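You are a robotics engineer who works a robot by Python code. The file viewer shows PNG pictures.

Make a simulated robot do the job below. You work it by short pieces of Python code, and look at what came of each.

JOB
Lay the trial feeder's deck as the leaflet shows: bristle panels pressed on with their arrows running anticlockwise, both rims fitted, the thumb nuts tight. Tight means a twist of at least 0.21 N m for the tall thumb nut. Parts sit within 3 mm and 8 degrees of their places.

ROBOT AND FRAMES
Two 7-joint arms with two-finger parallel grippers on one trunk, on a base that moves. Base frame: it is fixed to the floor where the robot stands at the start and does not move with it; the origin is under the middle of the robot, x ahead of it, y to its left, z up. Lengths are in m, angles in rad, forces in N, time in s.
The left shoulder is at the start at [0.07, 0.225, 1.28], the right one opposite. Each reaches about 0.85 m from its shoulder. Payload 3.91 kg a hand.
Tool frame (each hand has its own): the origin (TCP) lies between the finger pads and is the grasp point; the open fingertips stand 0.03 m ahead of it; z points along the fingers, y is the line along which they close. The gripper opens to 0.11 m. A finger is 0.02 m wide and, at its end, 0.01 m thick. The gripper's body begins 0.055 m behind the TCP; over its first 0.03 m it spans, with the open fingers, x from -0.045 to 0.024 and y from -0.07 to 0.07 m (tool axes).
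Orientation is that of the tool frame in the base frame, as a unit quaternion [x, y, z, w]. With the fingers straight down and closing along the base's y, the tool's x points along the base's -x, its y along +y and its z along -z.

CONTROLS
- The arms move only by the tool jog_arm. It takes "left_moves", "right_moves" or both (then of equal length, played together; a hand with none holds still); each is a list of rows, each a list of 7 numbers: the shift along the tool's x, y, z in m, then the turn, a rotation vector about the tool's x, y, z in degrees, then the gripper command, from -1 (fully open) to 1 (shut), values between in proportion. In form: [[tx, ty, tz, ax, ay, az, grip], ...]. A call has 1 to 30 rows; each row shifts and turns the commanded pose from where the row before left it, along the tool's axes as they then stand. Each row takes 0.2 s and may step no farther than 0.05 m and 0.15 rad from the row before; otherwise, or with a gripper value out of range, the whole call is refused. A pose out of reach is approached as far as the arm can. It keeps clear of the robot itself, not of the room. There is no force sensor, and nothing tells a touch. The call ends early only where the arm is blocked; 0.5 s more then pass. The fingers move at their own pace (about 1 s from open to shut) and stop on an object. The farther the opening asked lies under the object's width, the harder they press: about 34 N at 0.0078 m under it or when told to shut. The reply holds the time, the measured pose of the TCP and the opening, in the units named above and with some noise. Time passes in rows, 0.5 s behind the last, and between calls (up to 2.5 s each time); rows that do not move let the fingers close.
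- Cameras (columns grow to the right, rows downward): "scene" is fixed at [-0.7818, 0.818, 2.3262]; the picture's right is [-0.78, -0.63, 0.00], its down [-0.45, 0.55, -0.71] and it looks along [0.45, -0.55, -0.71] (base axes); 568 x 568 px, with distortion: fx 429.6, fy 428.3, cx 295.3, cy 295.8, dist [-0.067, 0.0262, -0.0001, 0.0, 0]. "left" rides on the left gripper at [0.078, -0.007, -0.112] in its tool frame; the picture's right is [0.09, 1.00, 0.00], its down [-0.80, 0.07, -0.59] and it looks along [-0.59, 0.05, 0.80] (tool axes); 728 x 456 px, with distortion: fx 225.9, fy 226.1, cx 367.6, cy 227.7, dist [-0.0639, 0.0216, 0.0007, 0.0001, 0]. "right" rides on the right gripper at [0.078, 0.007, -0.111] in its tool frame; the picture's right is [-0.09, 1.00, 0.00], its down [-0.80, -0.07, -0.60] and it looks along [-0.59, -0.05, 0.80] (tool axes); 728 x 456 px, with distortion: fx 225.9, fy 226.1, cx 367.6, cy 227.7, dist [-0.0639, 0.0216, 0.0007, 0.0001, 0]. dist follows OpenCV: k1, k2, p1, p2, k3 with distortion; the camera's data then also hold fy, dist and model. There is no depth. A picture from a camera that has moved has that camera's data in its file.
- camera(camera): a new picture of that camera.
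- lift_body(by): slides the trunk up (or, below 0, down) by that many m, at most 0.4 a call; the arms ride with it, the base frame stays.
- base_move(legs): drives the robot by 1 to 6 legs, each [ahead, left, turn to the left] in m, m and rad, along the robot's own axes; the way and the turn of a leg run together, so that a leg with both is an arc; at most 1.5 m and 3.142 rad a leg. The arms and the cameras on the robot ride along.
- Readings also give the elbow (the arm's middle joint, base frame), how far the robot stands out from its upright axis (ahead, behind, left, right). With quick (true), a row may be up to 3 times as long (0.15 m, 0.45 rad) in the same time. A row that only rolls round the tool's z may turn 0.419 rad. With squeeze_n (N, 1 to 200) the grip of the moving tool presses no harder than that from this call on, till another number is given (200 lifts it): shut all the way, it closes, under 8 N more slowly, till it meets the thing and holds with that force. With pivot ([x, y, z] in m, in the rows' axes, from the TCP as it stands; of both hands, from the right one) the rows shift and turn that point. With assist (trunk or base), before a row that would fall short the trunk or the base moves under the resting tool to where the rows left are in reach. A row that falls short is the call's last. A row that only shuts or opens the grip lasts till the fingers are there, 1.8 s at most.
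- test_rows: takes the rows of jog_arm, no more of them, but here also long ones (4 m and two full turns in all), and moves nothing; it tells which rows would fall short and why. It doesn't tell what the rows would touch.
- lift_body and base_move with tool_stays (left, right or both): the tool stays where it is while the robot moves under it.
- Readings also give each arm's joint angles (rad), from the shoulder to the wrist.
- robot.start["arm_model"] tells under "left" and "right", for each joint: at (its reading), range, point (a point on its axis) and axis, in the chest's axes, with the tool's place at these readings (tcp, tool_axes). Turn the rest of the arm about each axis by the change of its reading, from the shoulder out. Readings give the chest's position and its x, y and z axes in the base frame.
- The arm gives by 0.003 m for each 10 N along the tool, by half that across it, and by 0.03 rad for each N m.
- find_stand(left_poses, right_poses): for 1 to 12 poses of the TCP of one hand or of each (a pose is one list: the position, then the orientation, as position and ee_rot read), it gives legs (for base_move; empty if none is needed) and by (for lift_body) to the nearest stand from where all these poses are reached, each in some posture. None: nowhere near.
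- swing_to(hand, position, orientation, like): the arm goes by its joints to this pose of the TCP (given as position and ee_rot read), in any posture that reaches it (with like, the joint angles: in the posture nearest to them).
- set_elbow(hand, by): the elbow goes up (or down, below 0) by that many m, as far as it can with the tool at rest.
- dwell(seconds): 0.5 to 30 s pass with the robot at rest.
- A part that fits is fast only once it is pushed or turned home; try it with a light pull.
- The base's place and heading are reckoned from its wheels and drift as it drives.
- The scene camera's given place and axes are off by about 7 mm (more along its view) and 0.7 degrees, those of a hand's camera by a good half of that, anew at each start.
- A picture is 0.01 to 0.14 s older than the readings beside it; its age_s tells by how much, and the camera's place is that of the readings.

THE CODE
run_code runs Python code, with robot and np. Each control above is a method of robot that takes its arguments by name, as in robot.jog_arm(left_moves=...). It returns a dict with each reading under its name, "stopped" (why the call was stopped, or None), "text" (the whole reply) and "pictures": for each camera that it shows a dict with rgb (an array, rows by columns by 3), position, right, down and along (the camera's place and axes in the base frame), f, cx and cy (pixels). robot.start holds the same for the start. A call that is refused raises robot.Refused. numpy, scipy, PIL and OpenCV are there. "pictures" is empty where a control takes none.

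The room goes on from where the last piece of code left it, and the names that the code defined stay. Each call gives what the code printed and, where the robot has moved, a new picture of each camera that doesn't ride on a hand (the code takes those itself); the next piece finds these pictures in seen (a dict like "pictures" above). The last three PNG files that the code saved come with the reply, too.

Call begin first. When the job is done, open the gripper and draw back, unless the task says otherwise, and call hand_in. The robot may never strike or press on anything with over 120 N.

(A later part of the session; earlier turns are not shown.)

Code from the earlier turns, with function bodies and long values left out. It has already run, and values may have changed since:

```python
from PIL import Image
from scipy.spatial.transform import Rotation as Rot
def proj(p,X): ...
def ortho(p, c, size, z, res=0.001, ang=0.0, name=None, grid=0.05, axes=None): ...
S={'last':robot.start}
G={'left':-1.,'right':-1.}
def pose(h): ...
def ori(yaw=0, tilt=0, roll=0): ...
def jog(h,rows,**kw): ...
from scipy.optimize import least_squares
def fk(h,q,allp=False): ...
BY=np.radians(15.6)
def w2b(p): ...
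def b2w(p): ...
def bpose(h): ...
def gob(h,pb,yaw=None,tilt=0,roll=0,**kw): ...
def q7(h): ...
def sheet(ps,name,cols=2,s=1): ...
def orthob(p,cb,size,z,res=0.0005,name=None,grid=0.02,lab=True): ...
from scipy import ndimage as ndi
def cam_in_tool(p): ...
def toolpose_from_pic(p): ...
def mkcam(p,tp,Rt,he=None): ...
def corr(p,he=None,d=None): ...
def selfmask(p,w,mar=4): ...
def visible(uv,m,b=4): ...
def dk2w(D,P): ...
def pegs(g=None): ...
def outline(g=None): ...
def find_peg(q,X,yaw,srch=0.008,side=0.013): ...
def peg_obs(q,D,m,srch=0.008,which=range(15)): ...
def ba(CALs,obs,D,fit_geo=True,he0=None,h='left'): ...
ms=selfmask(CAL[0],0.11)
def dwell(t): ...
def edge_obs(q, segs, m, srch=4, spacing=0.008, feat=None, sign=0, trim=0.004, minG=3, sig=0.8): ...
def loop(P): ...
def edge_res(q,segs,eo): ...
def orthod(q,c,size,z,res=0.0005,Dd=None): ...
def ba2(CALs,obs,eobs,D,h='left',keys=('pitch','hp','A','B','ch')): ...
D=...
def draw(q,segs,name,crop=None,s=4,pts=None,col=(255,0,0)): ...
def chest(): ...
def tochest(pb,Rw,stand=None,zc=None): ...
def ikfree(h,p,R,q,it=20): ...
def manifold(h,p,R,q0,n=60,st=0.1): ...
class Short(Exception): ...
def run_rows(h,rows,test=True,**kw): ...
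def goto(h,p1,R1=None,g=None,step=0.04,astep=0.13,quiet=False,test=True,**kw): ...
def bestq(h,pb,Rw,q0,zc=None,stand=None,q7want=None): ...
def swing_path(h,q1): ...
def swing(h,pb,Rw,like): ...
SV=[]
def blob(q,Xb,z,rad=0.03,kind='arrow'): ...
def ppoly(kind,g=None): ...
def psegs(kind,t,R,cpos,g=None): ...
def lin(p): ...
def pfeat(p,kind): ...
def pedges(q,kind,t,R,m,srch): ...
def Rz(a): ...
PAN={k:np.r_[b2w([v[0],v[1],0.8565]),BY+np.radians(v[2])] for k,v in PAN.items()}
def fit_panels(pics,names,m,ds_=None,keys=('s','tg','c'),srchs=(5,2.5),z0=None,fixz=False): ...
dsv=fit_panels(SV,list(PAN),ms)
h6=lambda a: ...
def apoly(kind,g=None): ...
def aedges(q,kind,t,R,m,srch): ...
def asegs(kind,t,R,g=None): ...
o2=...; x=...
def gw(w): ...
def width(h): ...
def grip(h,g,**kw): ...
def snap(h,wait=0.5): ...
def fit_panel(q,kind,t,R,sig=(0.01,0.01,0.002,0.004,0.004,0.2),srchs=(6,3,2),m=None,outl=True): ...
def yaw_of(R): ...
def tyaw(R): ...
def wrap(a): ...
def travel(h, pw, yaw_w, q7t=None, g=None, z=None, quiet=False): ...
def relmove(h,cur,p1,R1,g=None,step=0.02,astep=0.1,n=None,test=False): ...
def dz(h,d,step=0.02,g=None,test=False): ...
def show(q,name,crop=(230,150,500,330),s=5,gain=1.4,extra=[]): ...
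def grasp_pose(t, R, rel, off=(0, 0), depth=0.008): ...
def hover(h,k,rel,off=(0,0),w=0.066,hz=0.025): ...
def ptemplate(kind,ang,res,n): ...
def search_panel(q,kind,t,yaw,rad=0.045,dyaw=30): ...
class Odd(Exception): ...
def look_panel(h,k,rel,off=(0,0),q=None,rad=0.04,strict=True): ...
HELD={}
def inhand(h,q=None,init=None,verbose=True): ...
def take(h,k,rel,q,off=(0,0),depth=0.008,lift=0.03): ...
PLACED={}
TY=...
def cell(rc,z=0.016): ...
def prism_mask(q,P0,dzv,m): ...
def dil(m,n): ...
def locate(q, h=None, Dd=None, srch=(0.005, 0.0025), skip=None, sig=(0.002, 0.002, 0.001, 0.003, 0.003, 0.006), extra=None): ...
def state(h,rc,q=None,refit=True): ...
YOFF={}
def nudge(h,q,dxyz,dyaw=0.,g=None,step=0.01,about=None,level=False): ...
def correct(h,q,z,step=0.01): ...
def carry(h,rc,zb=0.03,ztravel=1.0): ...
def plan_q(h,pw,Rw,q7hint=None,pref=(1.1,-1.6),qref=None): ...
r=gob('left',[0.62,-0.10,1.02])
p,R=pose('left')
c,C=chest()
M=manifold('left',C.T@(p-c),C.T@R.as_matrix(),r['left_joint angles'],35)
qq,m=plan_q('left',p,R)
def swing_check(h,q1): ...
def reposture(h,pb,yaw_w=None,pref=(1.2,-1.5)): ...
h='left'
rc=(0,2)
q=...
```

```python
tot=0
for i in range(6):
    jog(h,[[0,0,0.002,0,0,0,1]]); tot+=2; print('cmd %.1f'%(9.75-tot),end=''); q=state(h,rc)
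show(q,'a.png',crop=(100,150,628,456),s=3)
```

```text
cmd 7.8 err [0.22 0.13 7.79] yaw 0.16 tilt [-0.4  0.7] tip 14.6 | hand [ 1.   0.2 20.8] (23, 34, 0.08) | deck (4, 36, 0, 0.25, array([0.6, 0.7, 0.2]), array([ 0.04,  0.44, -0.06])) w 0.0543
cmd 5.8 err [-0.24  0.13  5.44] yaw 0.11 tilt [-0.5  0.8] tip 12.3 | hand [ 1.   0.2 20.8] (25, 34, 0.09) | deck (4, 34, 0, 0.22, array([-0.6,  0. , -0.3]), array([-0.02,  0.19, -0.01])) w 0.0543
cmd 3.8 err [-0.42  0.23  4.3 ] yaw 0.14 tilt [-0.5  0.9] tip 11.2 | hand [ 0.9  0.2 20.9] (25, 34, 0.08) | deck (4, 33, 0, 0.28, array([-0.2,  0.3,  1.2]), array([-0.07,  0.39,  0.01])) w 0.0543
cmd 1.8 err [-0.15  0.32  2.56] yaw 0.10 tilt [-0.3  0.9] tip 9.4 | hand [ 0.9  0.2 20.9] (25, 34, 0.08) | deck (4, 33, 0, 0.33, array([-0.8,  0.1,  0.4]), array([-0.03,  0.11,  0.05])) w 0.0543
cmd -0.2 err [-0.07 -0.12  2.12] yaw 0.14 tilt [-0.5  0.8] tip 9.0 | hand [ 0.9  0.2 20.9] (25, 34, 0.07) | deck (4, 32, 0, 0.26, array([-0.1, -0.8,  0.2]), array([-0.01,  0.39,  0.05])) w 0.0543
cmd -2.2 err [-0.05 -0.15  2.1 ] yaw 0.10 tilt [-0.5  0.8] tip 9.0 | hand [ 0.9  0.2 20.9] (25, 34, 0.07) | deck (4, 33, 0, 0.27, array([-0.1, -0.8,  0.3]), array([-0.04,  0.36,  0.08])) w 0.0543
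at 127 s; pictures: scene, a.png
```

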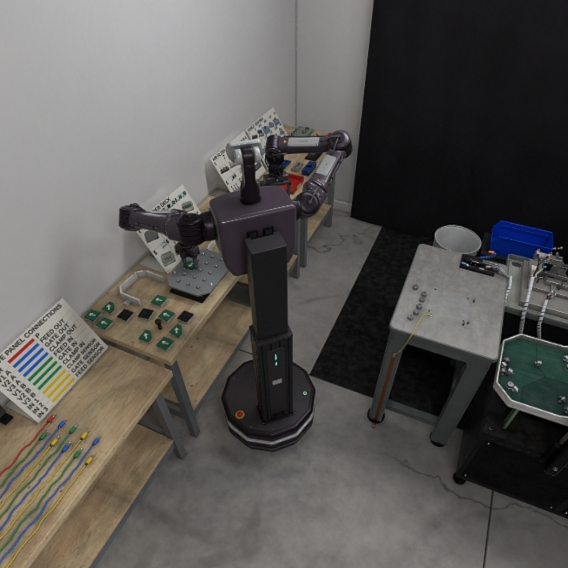

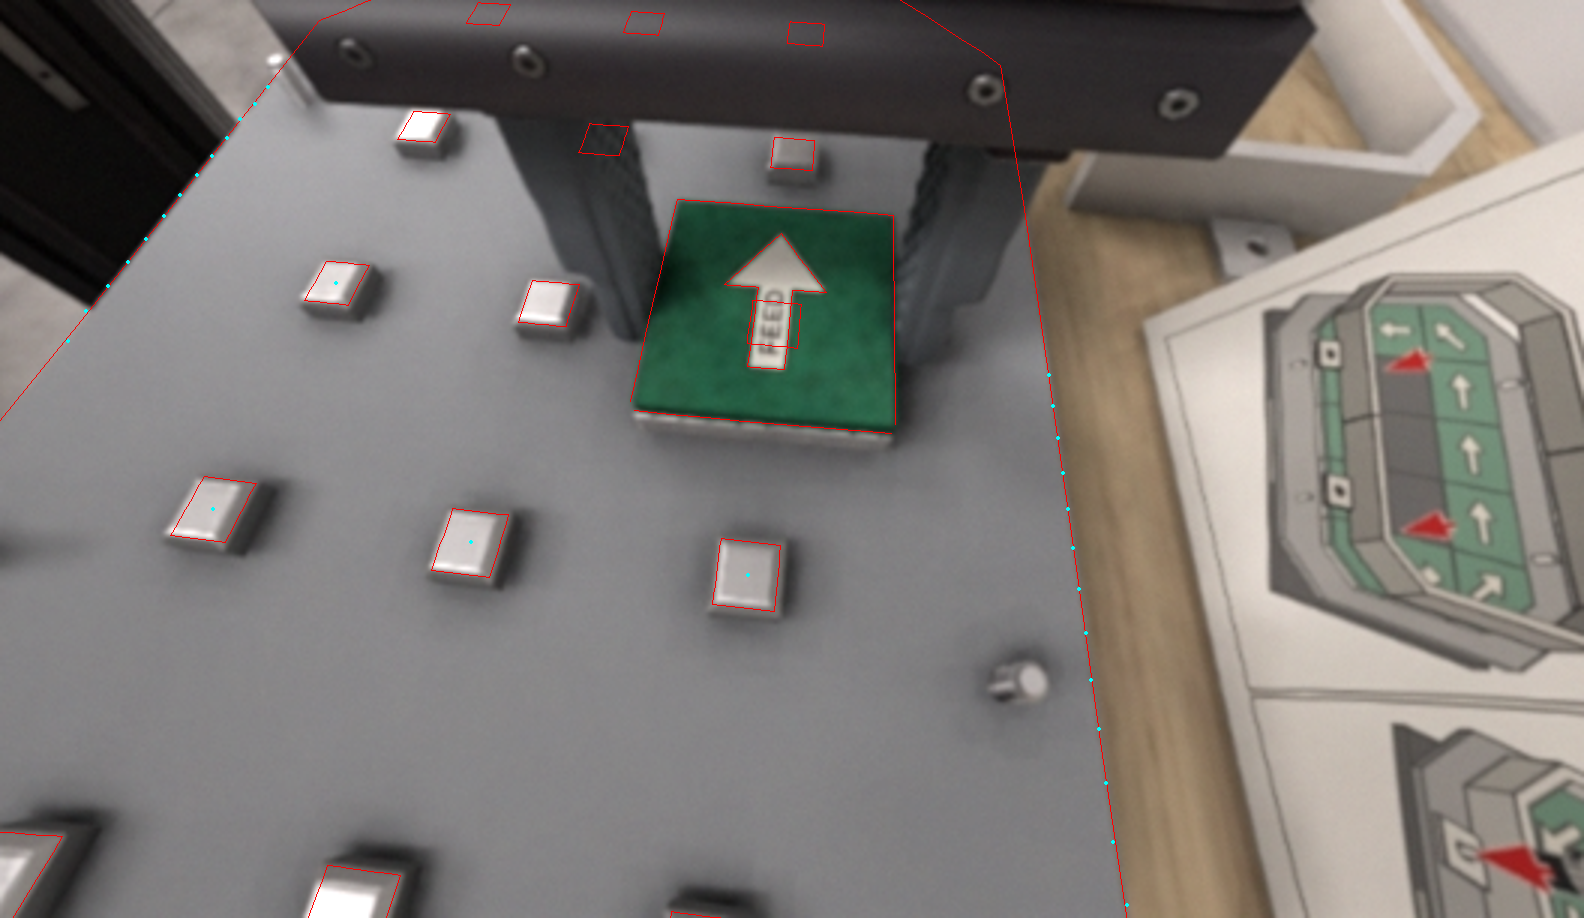

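```python
for i in range(4):
    r=jog(h,[[0,0,0.002,0,0,0,1]]); tot+=2; print('cmd %.1f'%(9.75-tot),end=''); q=state(h,rc); print(bpose(h)[0],S['last']['left_joint angles'],S['last']['chest position'])
print(r['text'])
```

```text
cmd -4.2 err [-0.07 -0.11  2.09] yaw 0.14 tilt [-0.6  0.8] tip 9.0 | hand [ 0.9  0.2 20.9] (25, 34, 0.08) | deck (4, 32, 0, 0.28, array([-0. , -0.8,  0.3]), array([-0.02,  0.38,  0.05])) w 0.0543
[ 0.6022 -0.2702  0.9347] [1.45, 0.815, -2.025, 1.705, -1.044, -0.157, -1.478] [0.1578, -0.0932, 1.3798]
cmd -6.2 err [-0.08 -0.12  2.12] yaw 0.14 tilt [-0.6  0.8] tip 9.0 | hand [ 0.9  0.2 20.9] (25, 34, 0.08) | deck (4, 33, 0, 0.3, array([-0.1, -0.8,  0.2]), array([-0.03,  0.38,  0.05])) w 0.0543
[ 0.6022 -0.2702  0.9347] [1.449, 0.815, -2.025, 1.702, -1.042, -0.155, -1.482] [0.1583, -0.093, 1.3792]
cmd -8.2 err [-0.06 -0.18  2.13] yaw 0.11 tilt [-0.5  0.8] tip 9.0 | hand [ 0.9  0.2 20.9] (25, 34, 0.07) | deck (4, 34, 0, 0.33, array([-0.1, -0.8,  0.2]), array([-0.03,  0.36,  0.07])) w 0.0543
[ 0.6022 -0.2702  0.9347] [1.449, 0.815, -2.025, 1.7, -1.042, -0.155, -1.482] [0.1579, -0.0929, 1.3792]
cmd -10.2 err [-0.08 -0.13  2.13] yaw 0.12 tilt [-0.6  0.8] tip 9.0 | hand [ 0.9  0.2 20.9] (25, 34, 0.08) | deck (4, 32, 0, 0.28, array([-0. , -0.7,  0.2]), array([-0.02,  0.39,  0.05])) w 0.0543
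[ 0.6022 -0.2702  0.9347] [1.447, 0.813, -2.025, 1.696, -1.042, -0.154, -1.484] [0.1552, -0.0931, 1.3802]
clock: 130.7
left_position: [0.6527, -0.0983, 0.9347]
left_ee_rot: [0.802, -0.597, 0.001, -0.002]
left_gripper_width: 0.0543
left_joint angles: [1.447, 0.813, -2.025, 1.696, -1.042, -0.154, -1.484]
left_elbow: [0.614, 0.1458, 1.343]
right_position: [0.4142, -0.4905, 1.2316]
right_ee_rot: [0.247, 0.969, 0.001, -0.001]
right_gripper_width: 0.1096
right_joint angles: [2.402, 0.836, -2.182, 2.059, -1.368, 0.487, 2.67]
right_elbow: [0.1394, -0.5821, 1.5292]
left joints allow a turn about the tool's z of: [1.745, -4.712]
trunk travel left (down, up): [-0.876, 0.064]
robot x, y, heading: [0.155, -0.0905, -0.504]
stands out: [0.524, 0.265, 0.508, 0.514]
chest position: [0.1552, -0.0932, 1.3803]
chest axes: [[0.8749, -0.4843, -0.0012], [0.4843, 0.8749, 0.001], [0.0006, -0.0015, 1.0]]
at 131 s; pictures: scene
```

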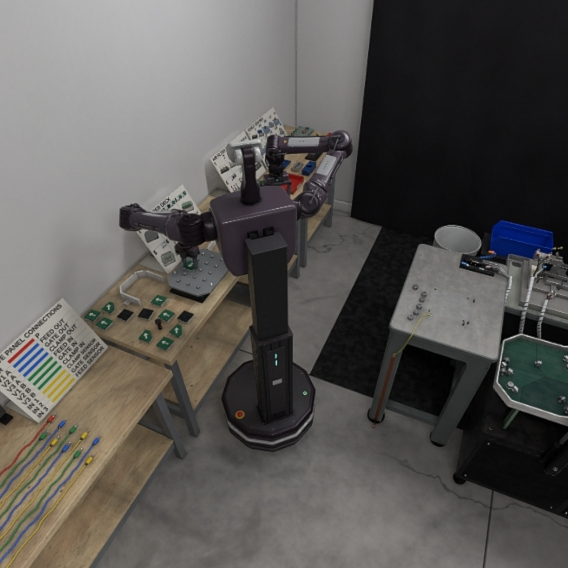

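```python
for d in (-0.006,-0.004,-0.002,-0.001,-0.001,-0.001):
    r=jog(h,[[0,0,d,0,0,0,1]]); tot+=d*1000; print('cmd %.1f'%(9.75-tot),end=''); q=state(h,rc); print('     ',bpose(h)[0],S['last']['chest position'],S['last']['chest axes'][2])
```

```text
cmd -4.2 err [-0.05 -0.1   2.13] yaw 0.13 tilt [-0.6  0.8] tip 9.0 | hand [ 0.9  0.2 20.9] (25, 34, 0.08) | deck (4, 31, 0, 0.33, array([ 0. , -0.8,  0.3]), array([-0.05,  0.36,  0.05])) w 0.0543
      [ 0.6022 -0.2702  0.9347] [0.1588, -0.0942, 1.3799] [0.0023, -0.002, 1.0]
cmd -0.2 err [-0.07 -0.15  2.16] yaw 0.12 tilt [-0.6  0.8] tip 9.0 | hand [ 0.9  0.2 20.8] (25, 34, 0.08) | deck (4, 32, 0, 0.23, array([-0. , -0.8,  0.3]), array([-0.03,  0.37,  0.06])) w 0.0543
      [ 0.6022 -0.2702  0.9347] [0.159, -0.0944, 1.3807] [0.0032, -0.0019, 1.0]
cmd 1.8 err [-0.06 -0.14  2.13] yaw 0.12 tilt [-0.6  0.8] tip 9.0 | hand [ 0.9  0.2 20.9] (25, 34, 0.08) | deck (4, 33, 0, 0.29, array([-0.1, -0.8,  0.3]), array([-0.03,  0.38,  0.06])) w 0.0543
      [ 0.6022 -0.2702  0.9347] [0.1605, -0.0946, 1.3797] [0.0041, -0.0023, 1.0]
cmd 2.8 err [-0.07 -0.12  2.14] yaw 0.12 tilt [-0.6  0.8] tip 9.0 | hand [ 0.9  0.2 20.9] (25, 34, 0.09) | deck (4, 32, 0, 0.24, array([-0.1, -0.8,  0.3]), array([-0.03,  0.38,  0.05])) w 0.0543
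      [ 0.6022 -0.2702  0.9347] [0.161, -0.0948, 1.3797] [0.0044, -0.0025, 1.0]
cmd 3.8 err [-0.07 -0.1   2.12] yaw 0.14 tilt [-0.6  0.8] tip 9.0 | hand [ 0.9  0.2 20.9] (25, 34, 0.08) | deck (4, 32, 0, 0.26, array([-0.1, -0.9,  0.3]), array([-0.02,  0.38,  0.05])) w 0.0543
      [ 0.6022 -0.2702  0.9347] [0.1606, -0.0953, 1.3807] [0.0047, -0.0025, 1.0]
cmd 4.8 err [-0.07 -0.11  2.15] yaw 0.13 tilt [-0.6  0.8] tip 9.0 | hand [ 0.9  0.2 20.9] (25, 34, 0.09) | deck (4, 32, 0, 0.28, array([-0. , -0.8,  0.3]), array([-0.02,  0.38,  0.04])) w 0.0543
      [ 0.6022 -0.2702  0.9347] [0.1606, -0.095, 1.3807] [0.0047, -0.0024, 1.0]
at 136 s; pictures: scene
```

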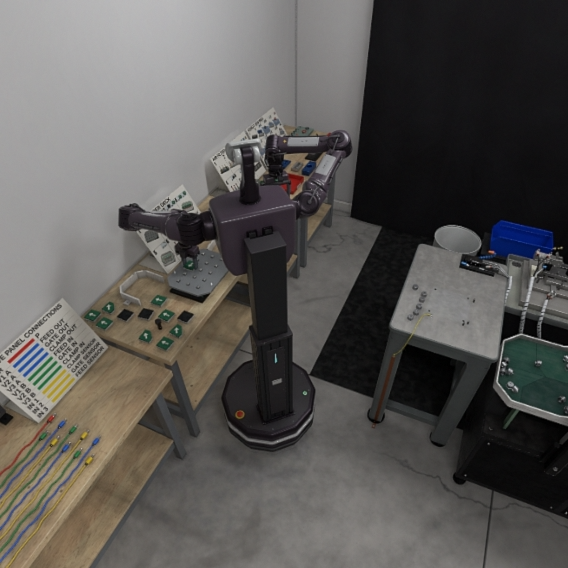

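```python
jog(h,[[0,0,0.0027,0,0,0,1]]); print(grip(h,gw(0.066)))
def measure_placed(q,rc,outl=True):
    k,v=PLACED[rc]; T,R=locate(q,None,skip=rc)
    t,Rp,inf=fit_panel(q,k[0],R.apply(v[:3])+T,R*Rz(v[3]),sig=(0.003,0.003,0.003,0.02,0.02,0.03),srchs=(3,2),m=q['m1'],outl=outl)
    tl=R.inv().apply(t-T); Rl=R.inv()*Rp
    print(rc,k,'off',np.round((tl-cell(rc,0))*1000,2),'yaw %.2f'%np.degrees(wrap(yaw_of(Rl)-np.radians(TY[rc]+YOFF.get(k,0)))),'tilt',np.round(np.degrees(Rl.as_matrix()[:2,2]),1),inf,q['dinf'])
    return tl,Rl
PLACED[rc]=('S3',np.r_[cell(rc,0.017),np.radians(90)]); HELD[h]=None; del PAN['S3']
dz(h,0.03,step=0.01); grip(h,-1)
MV=[]
q=snap(h); measure_placed(q,rc); MV.append(q)
for pb,yw in [([0.60,-0.20,0.99],90),([0.53,-0.27,0.99],180),([0.60,-0.32,0.99],-90),([0.58,-0.30,0.97],-45)]:
    travel(h,b2w(pb),BY+np.radians(yw)); q=snap(h); measure_placed(q,rc); MV.append(q)
show(q,'a.png')
```

```text
0.0657
(0, 2) S3 off [ 0.03  0.14 18.12] yaw 0.09 tilt [-0.9  1. ] (42, 34, 0.07) (6, 35, 0, 0.39, array([-0.7, -0.1, -0.8]), array([-0.03,  0.28, -0.01]))
left at [ 0.6011 -0.1992  0.9901] yaw 90.1 err [1.1 0.8 0.1] q [ 1.59  1.11 -2.04  1.99 -1.14 -0.18 -1.52] t 141.8
(0, 2) S3 off [ 0.02 -0.19 20.23] yaw 0.30 tilt [-3.2  0.9] (36, 34, 0.15) (7, 54, 0, 0.28, array([-0.6,  1.4,  1.2]), array([-0.03,  0.44,  0.08]))
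left at [ 0.5274 -0.2717  0.9904] yaw 179.8 err [-2.6 -1.7  0.4] q [ 1.42  0.84 -1.84  1.97 -1.25 -0.24  0.32] t 145.1
(0, 2) S3 off [-0.24  0.07 19.74] yaw 0.51 tilt [-3.5  0.3] (45, 34, 0.18) (12, 51, 0, 0.31, array([0.2, 0.7, 0.4]), array([-0.08,  0.12, -0.03]))
left at [ 0.602  -0.3191  0.9894] yaw -89.5 err [ 2.   0.9 -0.6] q [ 1.4   0.75 -1.74  1.65 -1.3  -0.15  1.68] t 148.4
(0, 2) S3 off [-0.04 -0.26 16.72] yaw 0.12 tilt [-0.1  1.1] (39, 34, 0.09) (7, 51, 0, 0.24, array([ 0.1, -1.3,  0.3]), array([-0.13,  0.03, -0.13]))
left at [ 0.5798 -0.3004  0.9706] yaw -45.0 err [-0.2 -0.4  0.6] q [ 1.28  0.8  -1.66  1.74 -1.3  -0.26  2.48] t 150.6
(0, 2) S3 off [-0.88  0.34 19.37] yaw -0.25 tilt [1.4 0.4] (42, 34, 0.19) (9, 48, 0, 0.29, array([ 1.3, -0.6, -0.7]), array([-0.06,  0.1 ,  0.09]))
at 151 s; pictures: scene, a.png
```

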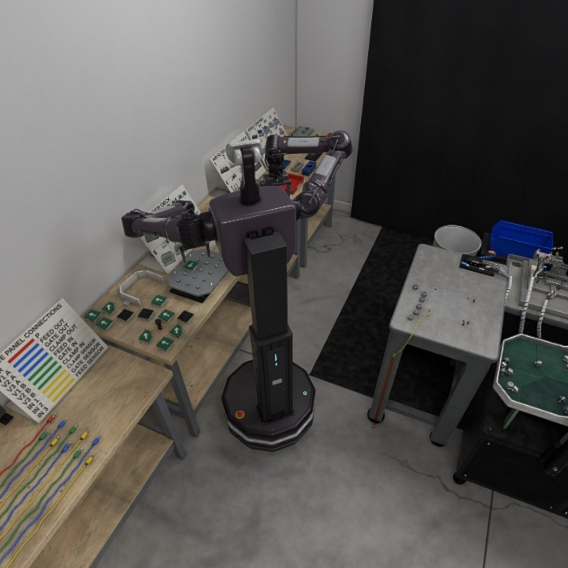

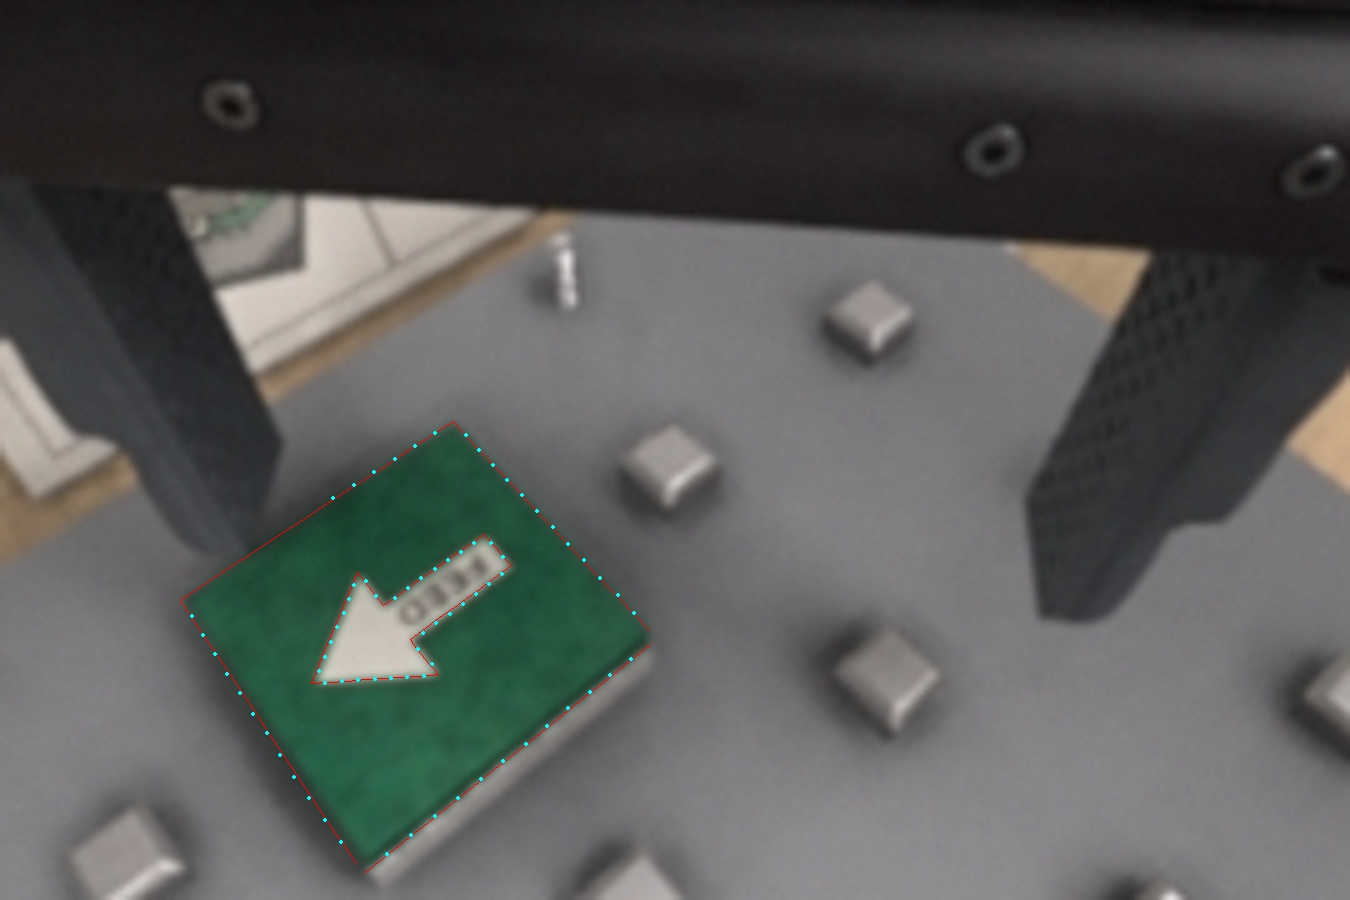

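```python
def tri_placed(qs,rc,update=False,sr=3):
    k,v=PLACED[rc]; x=np.zeros(6)
    def ps(x,q):
        T,R=q['deck']; return R.apply(v[:3]+x[:3])+T,R*Rot.from_rotvec(x[3:])*Rz(v[3])
    for s_ in (sr,2):
        E=[aedges(q,k[0],*ps(x,q),q['m1'],s_) for q in qs]
        f=lambda x:np.concatenate([edge_res(q,asegs(k[0],*ps(x,q)),e)/0.3 for q,e in zip(qs,E)]+[x/np.array([.003]*3+[.03]*3)])
        s=least_squares(f,x,loss='cauchy',x_scale=0.001); x=s.x
    print(rc,k,'off',np.round((v[:3]+x[:3]-cell(rc,0))*1000,2),'rot',np.round(np.degrees(x[3:]),2),[len(e) for e in E],round(np.median(np.abs(s.fun))*.3,2))
    if update: PLACED[rc]=(k,np.r_[v[:3]+x[:3],v[3]+x[5]])
    return v[:3]+x[:3]
tri_placed(MV,rc,True)
ims=[]
for q in (MV[0],MV[2],MV[3],MV[4]):
    T,R=q['deck']; k,v=PLACED[rc]; P=Rz(v[3]).apply(ppoly('S'))+[v[0],v[1],0]
    u=np.array([727,455])-proj(q,R.apply(P).mean(0)+T+[0,0,.008])[0]; u=np.round(u).astype(int)
    qq=dict(q); qq['rgb']=np.clip(q['rgb']*1.6,0,255).astype(np.uint8)
    ims.append(draw(qq,loop(R.apply(P)+T)+loop(R.apply(P+[0,0,v[2]])+T),None,(u[0]-52,u[1]-46,u[0]+52,u[1]+46),7))
Image.fromarray(np.vstack([np.hstack(ims[:2]),np.hstack(ims[2:])])).save('a.png')
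```

```text
(0, 2) S3 off [-0.14  0.06 17.7 ] rot [ 0.58 -0.23  0.12] [34, 34, 34, 34, 34] 0.14
at 151 s; pictures: a.png
```

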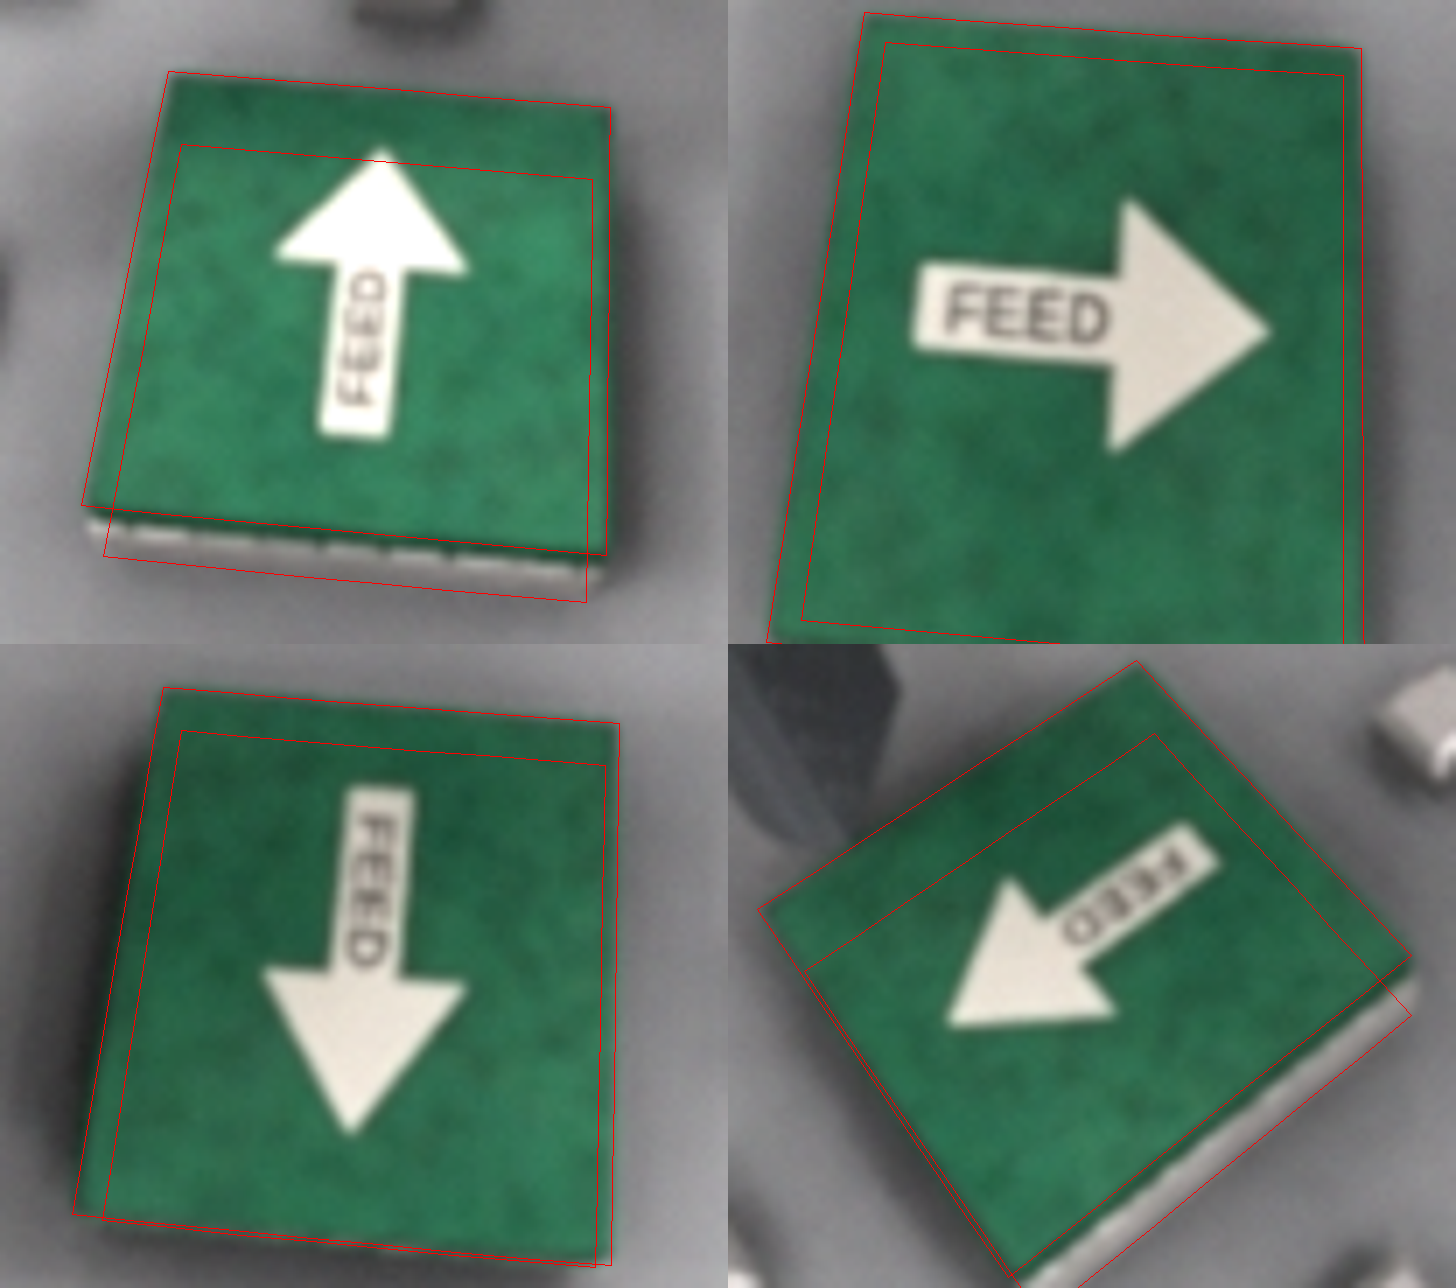

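```python
dsv=list(x[o2:].reshape(-1,6)) if len(x)>o2 else dsv
QS=[corr(p,None,d) for p,d in zip(SV,dsv)]
def hp_(im):
    f=np.log(im.astype(np.float32).mean(2)+5); return ndi.gaussian_filter(f,1.5)-ndi.gaussian_filter(f,8)
for Xb in [(0.69,0.165),(0.70,-0.04),(0.54,-0.045),(0.76,-0.06),(0.775,0.075),(0.60,0.10),(0.79,-0.04)]:
    X=b2w([*Xb,0.839]); vs=[q for q in QS if visible(proj(q,X+np.array([[a,b,0] for a in(-.015,.015) for b in(-.015,.015)])),ms).all()]
    if len(vs)<2: continue
    zs=np.arange(0.830,0.848,0.0005); sc_=[]
    for z in zs:
        F=[hp_(ortho(q,X,0.05,z,0.0005,ang=BY))[25:75,25:75].ravel() for q in vs]; Cc=np.corrcoef(F); sc_.append((Cc.sum()-len(F))/(len(F)*(len(F)-1)))
    print(Xb,len(vs),zs[np.argmax(sc_)].round(4),np.round(max(sc_),2))
print({k:v[2] for k,v in PAN.items()})
```

```text
(0.69, 0.165) 3 0.839 0.95
(0.7, -0.04) 2 0.84 0.97
(0.54, -0.045) 2 0.84 0.96
(0.76, -0.06) 2 0.84 0.95
(0.775, 0.075) 3 0.848 0.44
(0.6, 0.1) 3 0.839 0.94
{'S1': np.float64(0.856027812204728), 'S2': np.float64(0.856027812204728), 'C1': np.float64(0.856027812204728), 'K1': np.float64(0.856027812204728), 'K2': np.float64(0.856027812204728), 'S4': np.float64(0.856027812204728), 'S5': np.float64(0.856027812204728), 'C2': np.float64(0.856027812204728), 'S6': np.float64(0.856027812204728), 'C3': np.float64(0.856027812204728), 'K3': np.float64(0.856027812204728)}
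at 151 s; pictures: none, as the robot has not moved
```

```python
def tipstate(h,target=None,skip=None):
    q=snap(h); T,R=locate(q,None,skip=skip); tp,Rt=q['tool']; q['tipd']=R.inv().apply(tp+Rt.apply([0,0,0.03])-T)
    print(' tip',np.round(q['tipd']*1000,2),'read z %.4f'%pose(h)[0][2],q['dinf'],'pitch',S['last']['chest axes'][2][0]); return q
def tip_to(h,q,pd,step=0.01): return nudge(h,q,np.array(pd)-q['tipd'],step=step)
travel(h,dk2w(D,[0.028,-0.084,0.07]),D[3]+np.radians(90),g=1.0); grip(h,1)
q=tipstate(h); tip_to(h,q,[0.028,-0.084,0.012]); q=tipstate(h); tip_to(h,q,[0.028,-0.084,0.004]); q=tipstate(h)
for i in range(4):
    jog(h,[[0,0,0.0015,0,0,0,1]]); q=tipstate(h)
dz(h,0.035,step=0.01); q=tipstate(h)
tip_to(h,q,[0.056,0.0,0.032]); q=tipstate(h); tip_to(h,q,[0.056,0.0,0.021]); q=tipstate(h)
for i in range(4):
    jog(h,[[0,0,0.0015,0,0,0,1]]); q=tipstate(h)
show(q,'a.png',crop=(100,150,628,456),s=3)
dz(h,0.03,step=0.01)
```

```text
left at [ 0.5753 -0.3553  0.9682] yaw 90.7 err [-0.5 -0.7  1.3] q [ 1.66  0.49 -2.22  1.61 -0.96  0.05 -1.24] t 157.3
 tip [ 27.74 -84.62  41.73] read z 0.9685 (4, 61, 0, 0.48, array([ 0.4, -0.1, -0.9]), array([0.07, 0.36, 0.27])) pitch 0.0035
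 tip [ 28.27 -84.17  11.55] read z 0.9385 (4, 55, 0, 0.54, array([-0.3, -0.4,  1.4]), array([0.34, 0.3 , 0.28])) pitch 0.0035
 tip [ 28.14 -83.21   3.84] read z 0.9311 (4, 49, 0, 0.67, array([-0.9, -0.8,  0.7]), array([0.19, 0.26, 0.17])) pitch 0.0034
 tip [ 28.3  -83.42   2.18] read z 0.9287 (4, 51, 0, 0.49, array([-1.3, -0.3,  0.9]), array([0.28, 0.2 , 0.09])) pitch 0.0035
 tip [ 28.38 -83.71   1.56] read z 0.9279 (4, 51, 0, 0.64, array([-1.3, -0.3,  0.8]), array([0.17, 0.15, 0.14])) pitch 0.0032
 tip [ 28.22 -83.83   1.7 ] read z 0.9279 (4, 54, 0, 0.67, array([-1.3, -0.2,  0.9]), array([0.28, 0.26, 0.2 ])) pitch 0.0026
 tip [ 28.27 -83.68   1.64] read z 0.9279 (4, 54, 0, 0.72, array([-0.6, -1.2,  1.8]), array([0.4 , 0.28, 0.18])) pitch 0.0022
 tip [ 28.65 -83.59  32.97] read z 0.9591 (4, 56, 0, 0.4, array([-0.7,  0.3,  0.1]), array([0.35, 0.27, 0.22])) pitch 0.0035
 tip [54.04 -0.25 32.4 ] read z 0.9588 (6, 45, 6, 0.24, array([ 0.8, -0.6, -0.6]), array([-0.01,  0.35, -0.03])) pitch 0.0035
 tip [56.71 -0.08 22.38] read z 0.9484 (5, 43, 0, 0.19, array([ 1.2, -0.3,  0.4]), array([ 0.01,  0.32, -0.06])) pitch 0.0034
 tip [56.72  0.11 20.1 ] read z 0.9463 (5, 44, 0, 0.22, array([ 0.1, -0.5, -0.3]), array([-0.07,  0.3 ,  0.02])) pitch 0.0034
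 tip [56.65  0.09 20.11] read z 0.9463 (5, 44, 0, 0.17, array([ 0.1, -0.5, -0.3]), array([-0.06,  0.33,  0.04])) pitch 0.0034
 tip [56.62  0.09 20.14] read z 0.9463 (5, 45, 0, 0.17, array([ 0.1, -0.5, -0.3]), array([-0.07,  0.34,  0.04])) pitch 0.0029
 tip [56.67  0.1  20.05] read z 0.9463 (5, 44, 0, 0.26, array([ 0.1, -0.5, -0.2]), array([-0.04,  0.32,  0.03])) pitch 0.002
at 175 s; pictures: scene, a.png
```

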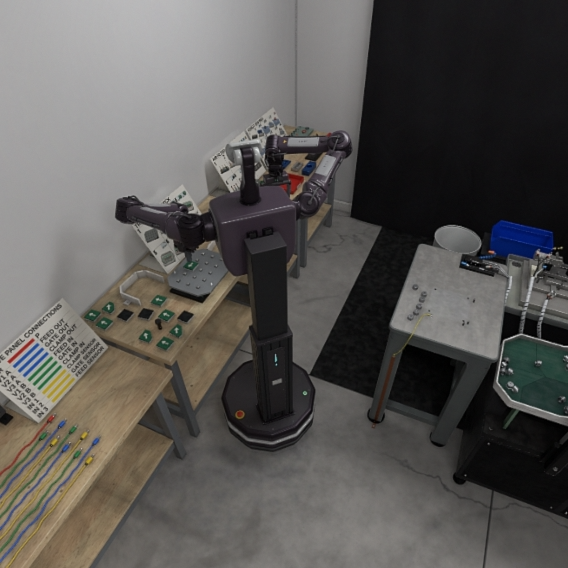

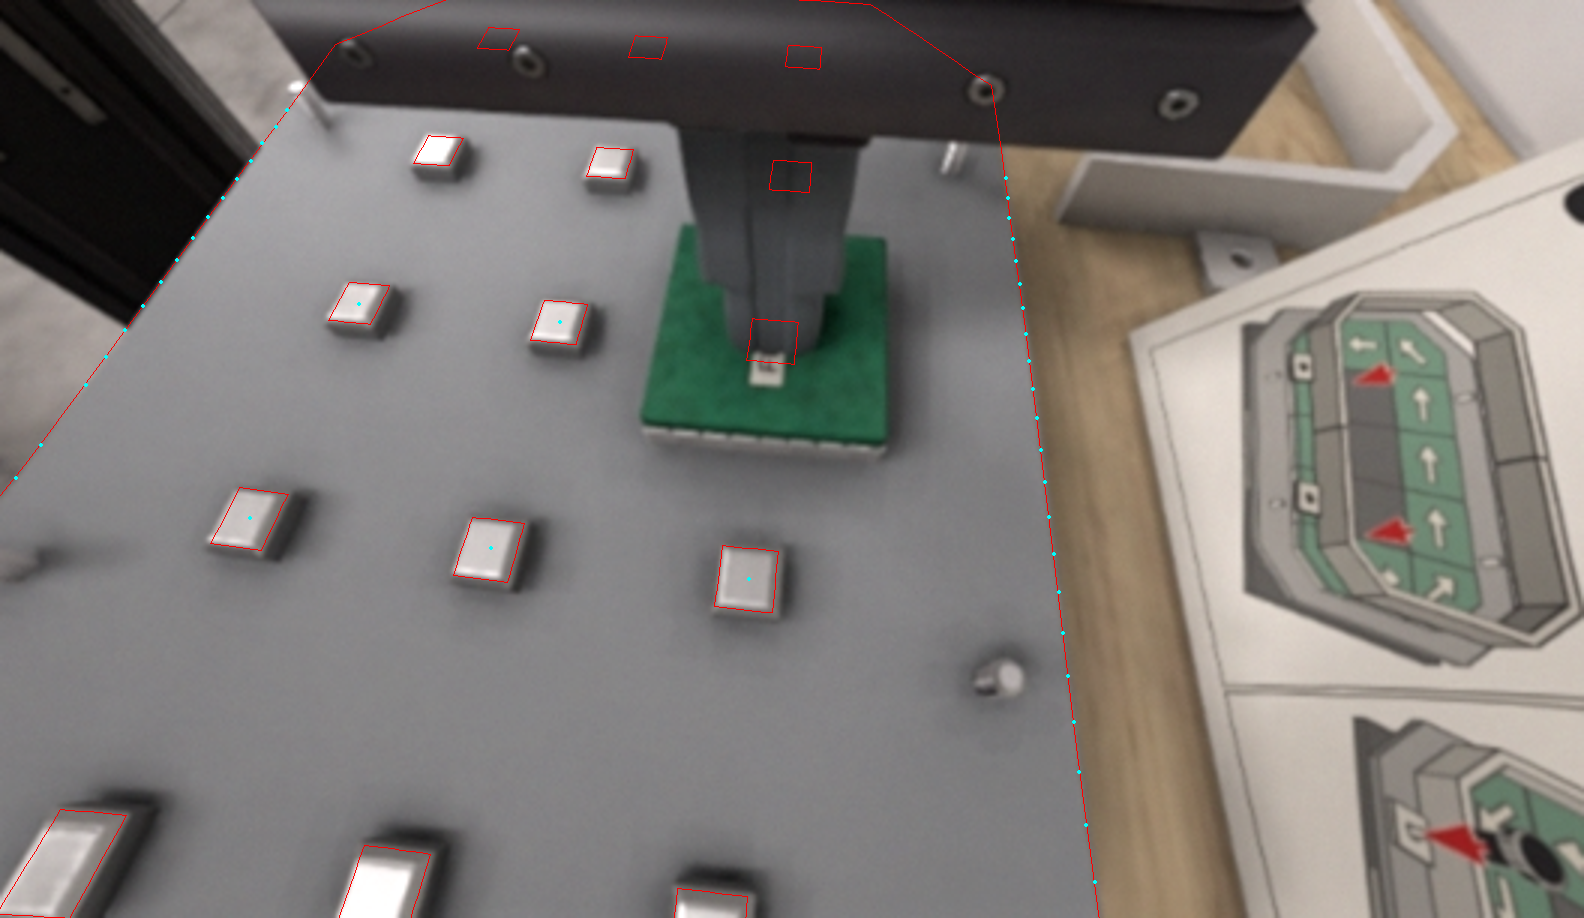

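```python
goto(h,np.r_[pose(h)[0][:2],1.0],quiet=True)
travel(h,b2w([0.645,-0.045,1.0]),BY+np.radians(0))
def touch(h,n=7,st=0.0015):
    out=[]
    for i in range(n):
        jog(h,[[0,0,st,0,0,0,G[h]]]); dwell(0.5); out.append(round(pose(h)[0][2],4))
        if len(out)>2 and out[-3]-out[-1]<0.0006: break
    print(out,S['last']['chest axes'][2]); return out[-1]
gob(h,[0.645,-0.045,0.90],step=0.02); gob(h,[0.645,-0.045,0.892],quiet=True); zp=touch(h); qa=snap(h); dz(h,0.02,step=0.01)
gob(h,[0.70,-0.05,0.905],quiet=True); gob(h,[0.70,-0.05,0.876],step=0.01); zt=touch(h); qb=snap(h); dz(h,0.06,step=0.02)
print(zp-zt)
for q_ in (qa,qb):
    for k in ('K2','K1','S5'):
        t,R,inf=fit_panel(q_,k[0],PAN[k][:3],Rz(PAN[k][3]),srchs=(4,3,2)); print(k,w2b(t-PAN[k][:3])*1000,inf,(q_['tool'][0][2]-0.03-t[2])*1000)
```

```text
left at [ 0.6447 -0.0464  0.9973] yaw -0.1 err [-0.3 -1.4 -2.7] q [ 1.31  1.64 -1.77  2.02 -1.14 -0.18  2.69] t 184.4
left at [ 0.6454 -0.0435  0.8998] yaw -0.1 err [ 0.4  1.5 -0.2] q [ 1.12  1.45 -1.88  1.81 -0.83 -0.22  2.63] w 0.0 t 185.8
[np.float64(0.8928), np.float64(0.8887), np.float64(0.8893), np.float64(0.8891)] [0.0025, -0.0007, 1.0]
left at [ 0.7003 -0.05    0.8771] yaw -0.1 err [0.3 0.  1.1] q [ 1.11  1.34 -1.87  1.58 -0.82 -0.11  2.56] w 0.0 t 194.0
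[np.float64(0.8746), np.float64(0.8734), np.float64(0.8714), np.float64(0.8699), np.float64(0.8698), np.float64(0.8697)] [0.0025, -0.0011, 1.0]
0.019399999999999973
K2 [0.3596 1.4827 0.3461] (48, 0, 0.05) 2.695268697557207
K1 [0.4485 2.2049 0.1206] (7, 0, 0.1) 2.9207642932403965
S5 [0.317  0.8469 0.8309] (25, 34, 0.22) 2.2104068791172216
K2 [-0.1191  0.961   0.5858] (48, 0, 0.06) -15.86608999999517
K1 [-0.6501  0.4237  0.8374] (38, 0, 0.07) -16.117681945069684
numpy/_core/fromnumeric.py:3860: RuntimeWarning: Mean of empty slice.
  return _methods._mean(a, axis=axis, dtype=dtype,
numpy/_core/_methods.py:144: RuntimeWarning: invalid value encountered in scalar divide
  ret = ret.dtype.type(ret / rcount)
S5 [0. 0. 0.] (0, 0, nan) -15.280309983935702
at 202 s; pictures: scene
```

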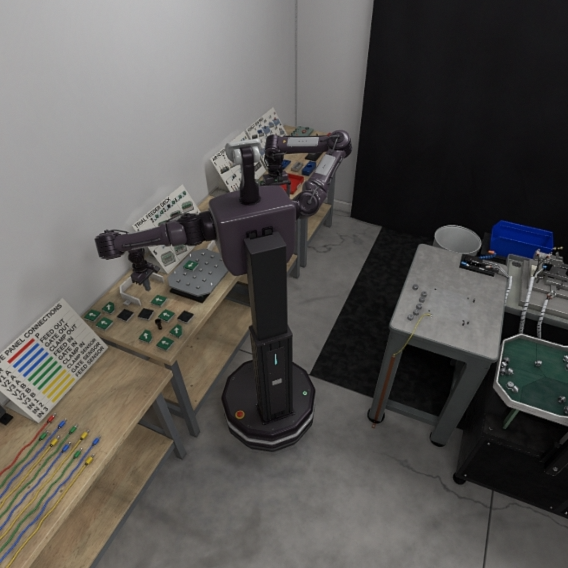

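```python
def up(h,z=1.0):
    p,R=pose(h)
    if p[2]<z-0.004: goto(h,np.r_[p[:2],z],quiet=True,step=0.03)
def via_W(h='left',yaw_w=None):
    up(h); travel(h,b2w([0.62,-0.10,1.005]),tyaw(pose(h)[1]) if yaw_w is None else yaw_w)
    if S['last'][h+'_joint angles'][0]<0.7: reposture(h,[0.62,-0.13,1.01])
def pick(h,k,rel,off=(0,0),depth=0.008,w=0.068):
    up(h); q=hover(h,k,rel,off,w)
    if q['moved']>0.006:
        print('panel had moved; hover again'); p1,R1=grasp_pose(*q['pan'],rel,off,-0.025); goto(h,p1,R1,quiet=True); q=look_panel(h,k,rel,off)
    q=take(h,k,rel,q,off,depth); del PAN[k]; return q
q=pick('left','C1',-90,(0,0.013)); show(q,'a.png')
```

```text
left at [0.8283 0.1046 0.9995] yaw -91.5 err [-1.7 -0.7 -0.1] q [ 1.19  1.52 -1.6   1.15 -1.18  0.15  0.4 ] t 205.6
C1 [0.8294 0.092  0.8581] yaw -1.9 score 0.91 (43, 34, 0.14) moved 0.4 to grasp [-0.8 -2.2 24. ] [ 0.25 -0.08  0.35] w 0.0679
C1 [0.829  0.0903 0.8549] yaw -1.7 score 0.77 (32, 34, 0.1) moved 1.7 to grasp [-1.9 -0.5 -6.1] [-0.13 -0.1  -0.35] w 0.0679
C1 [0.8288 0.0901 0.8559] yaw -1.8 score 0.78 (31, 34, 0.07) moved 0.3 to grasp [ 0.5  0.6 -8. ] [-0.18 -0.   -0.33] w 0.0679
closed 0.0541
in hand C1 [-12.24   0.49  21.42] tilt [ 0.24 -0.52] yaw -90.07 (23, 34, 0.09) w 0.0541
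at 213 s; pictures: scene, a.png
```

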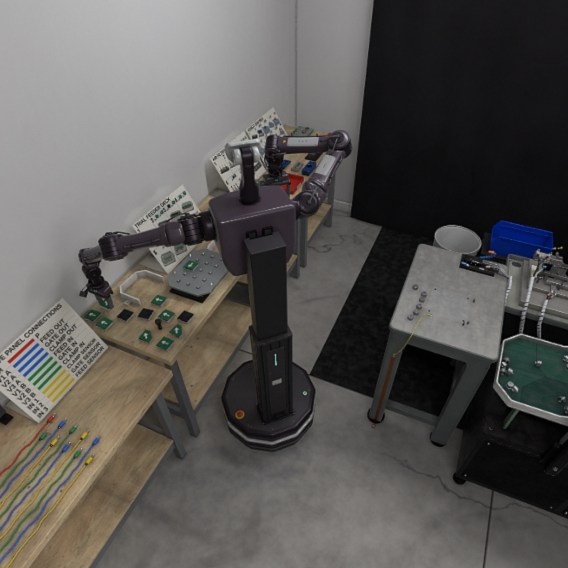

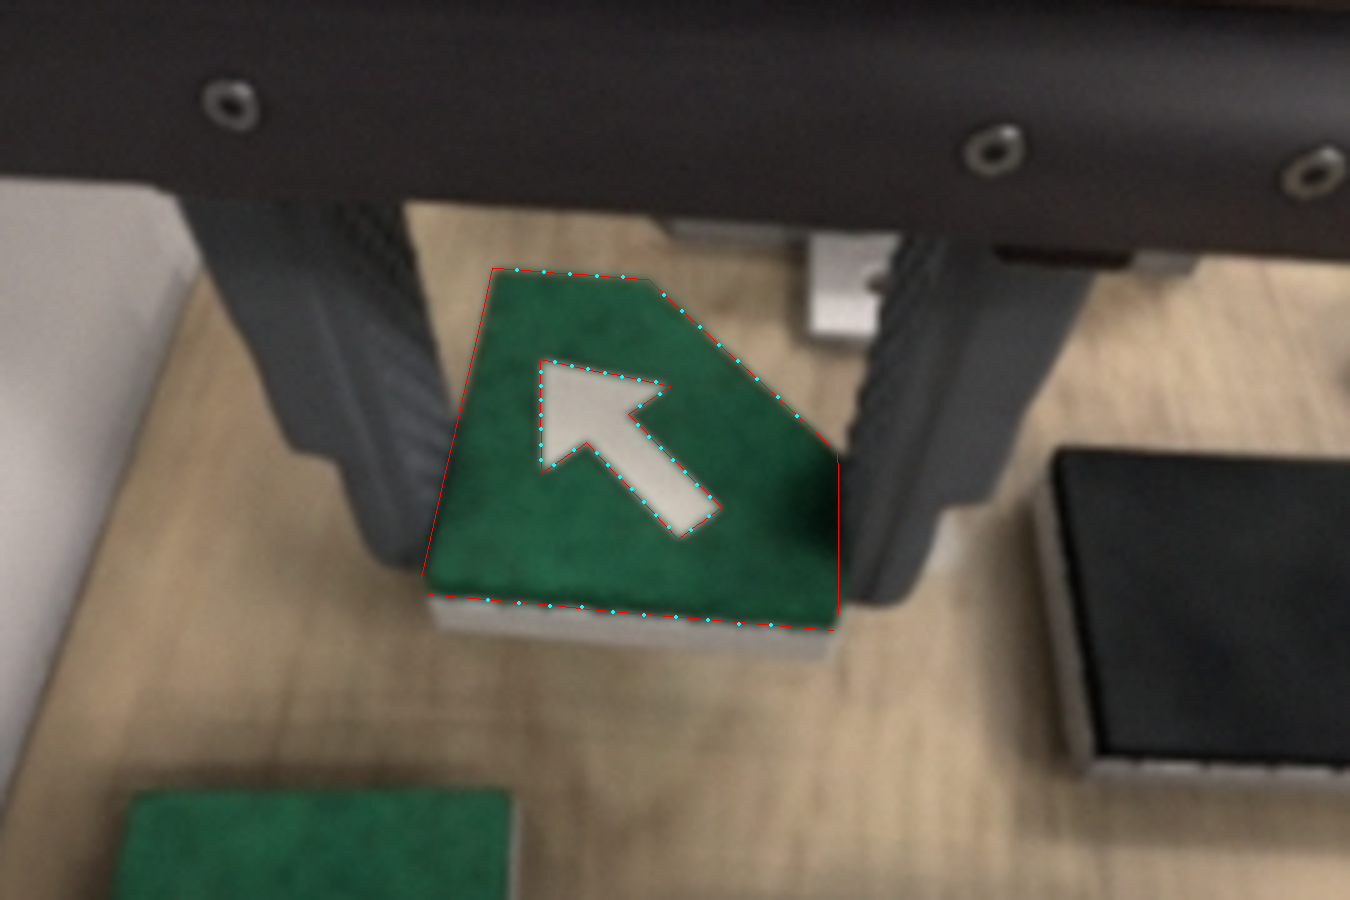

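```python
def servo(h,rc,q,z=0.0115,tol=0.00035,n=5):
    if q['e'][2]>z+0.006: correct(h,q,z+0.003); q=state(h,rc)
    for i in range(n):
        if np.abs(q['e'][:2]).max()<tol and abs(q['ey'])<np.radians(0.4) and abs(q['e'][2]-z)<0.0015: return q
        correct(h,q,z); q=state(h,rc)
    if np.abs(q['e'][:2]).max()>0.0007: S['q']=q; raise Odd('servo')
    return q
via_W(); rc=(0,0); q=carry(h,rc); q=servo(h,rc,q); show(q,'a.png',crop=(100,150,628,456),s=3)
```

```text
left at [ 0.6225 -0.1008  1.0061] yaw -91.5 err [ 2.5 -0.8  1.1] q [ 1.06  1.5  -1.44  2.07 -1.24 -0.21  1.29] t 216.5
left at [ 0.6008 -0.1719  0.9991] yaw 90.5 err [-0.7 -1.5 -0.9] q [ 1.12  1.25 -1.47  2.03 -1.32 -0.28 -1.62] t 221.5
 err [-0.08  1.31 31.2 ] yaw 0.02 tilt [-0.1 -0. ] tip 38.4 | hand [-12.1   0.6  21.2] (23, 34, 0.07) | deck (6, 40, 25, 0.35, array([-0.4,  1. , -0.2]), array([-0.06,  0.4 , -0.06])) w 0.0541
 err [ 0.5  -1.02 14.06] yaw -0.10 tilt [-0.5 -0. ] tip 21.2 | hand [-12.1   0.6  21.1] (23, 34, 0.12) | deck (6, 38, 24, 0.44, array([0.8, 0.1, 0. ]), array([-0.04,  0.32, -0.03])) w 0.0541
 err [-0.2  -0.05 12.31] yaw -0.18 tilt [-0.6 -0.1] tip 19.4 | hand [-12.1   0.6  21.1] (23, 34, 0.12) | deck (6, 36, 24, 0.52, array([ 0.3,  0.3, -1. ]), array([-0.17,  0.25, -0.04])) w 0.0541
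at 225 s; pictures: scene, a.png
```

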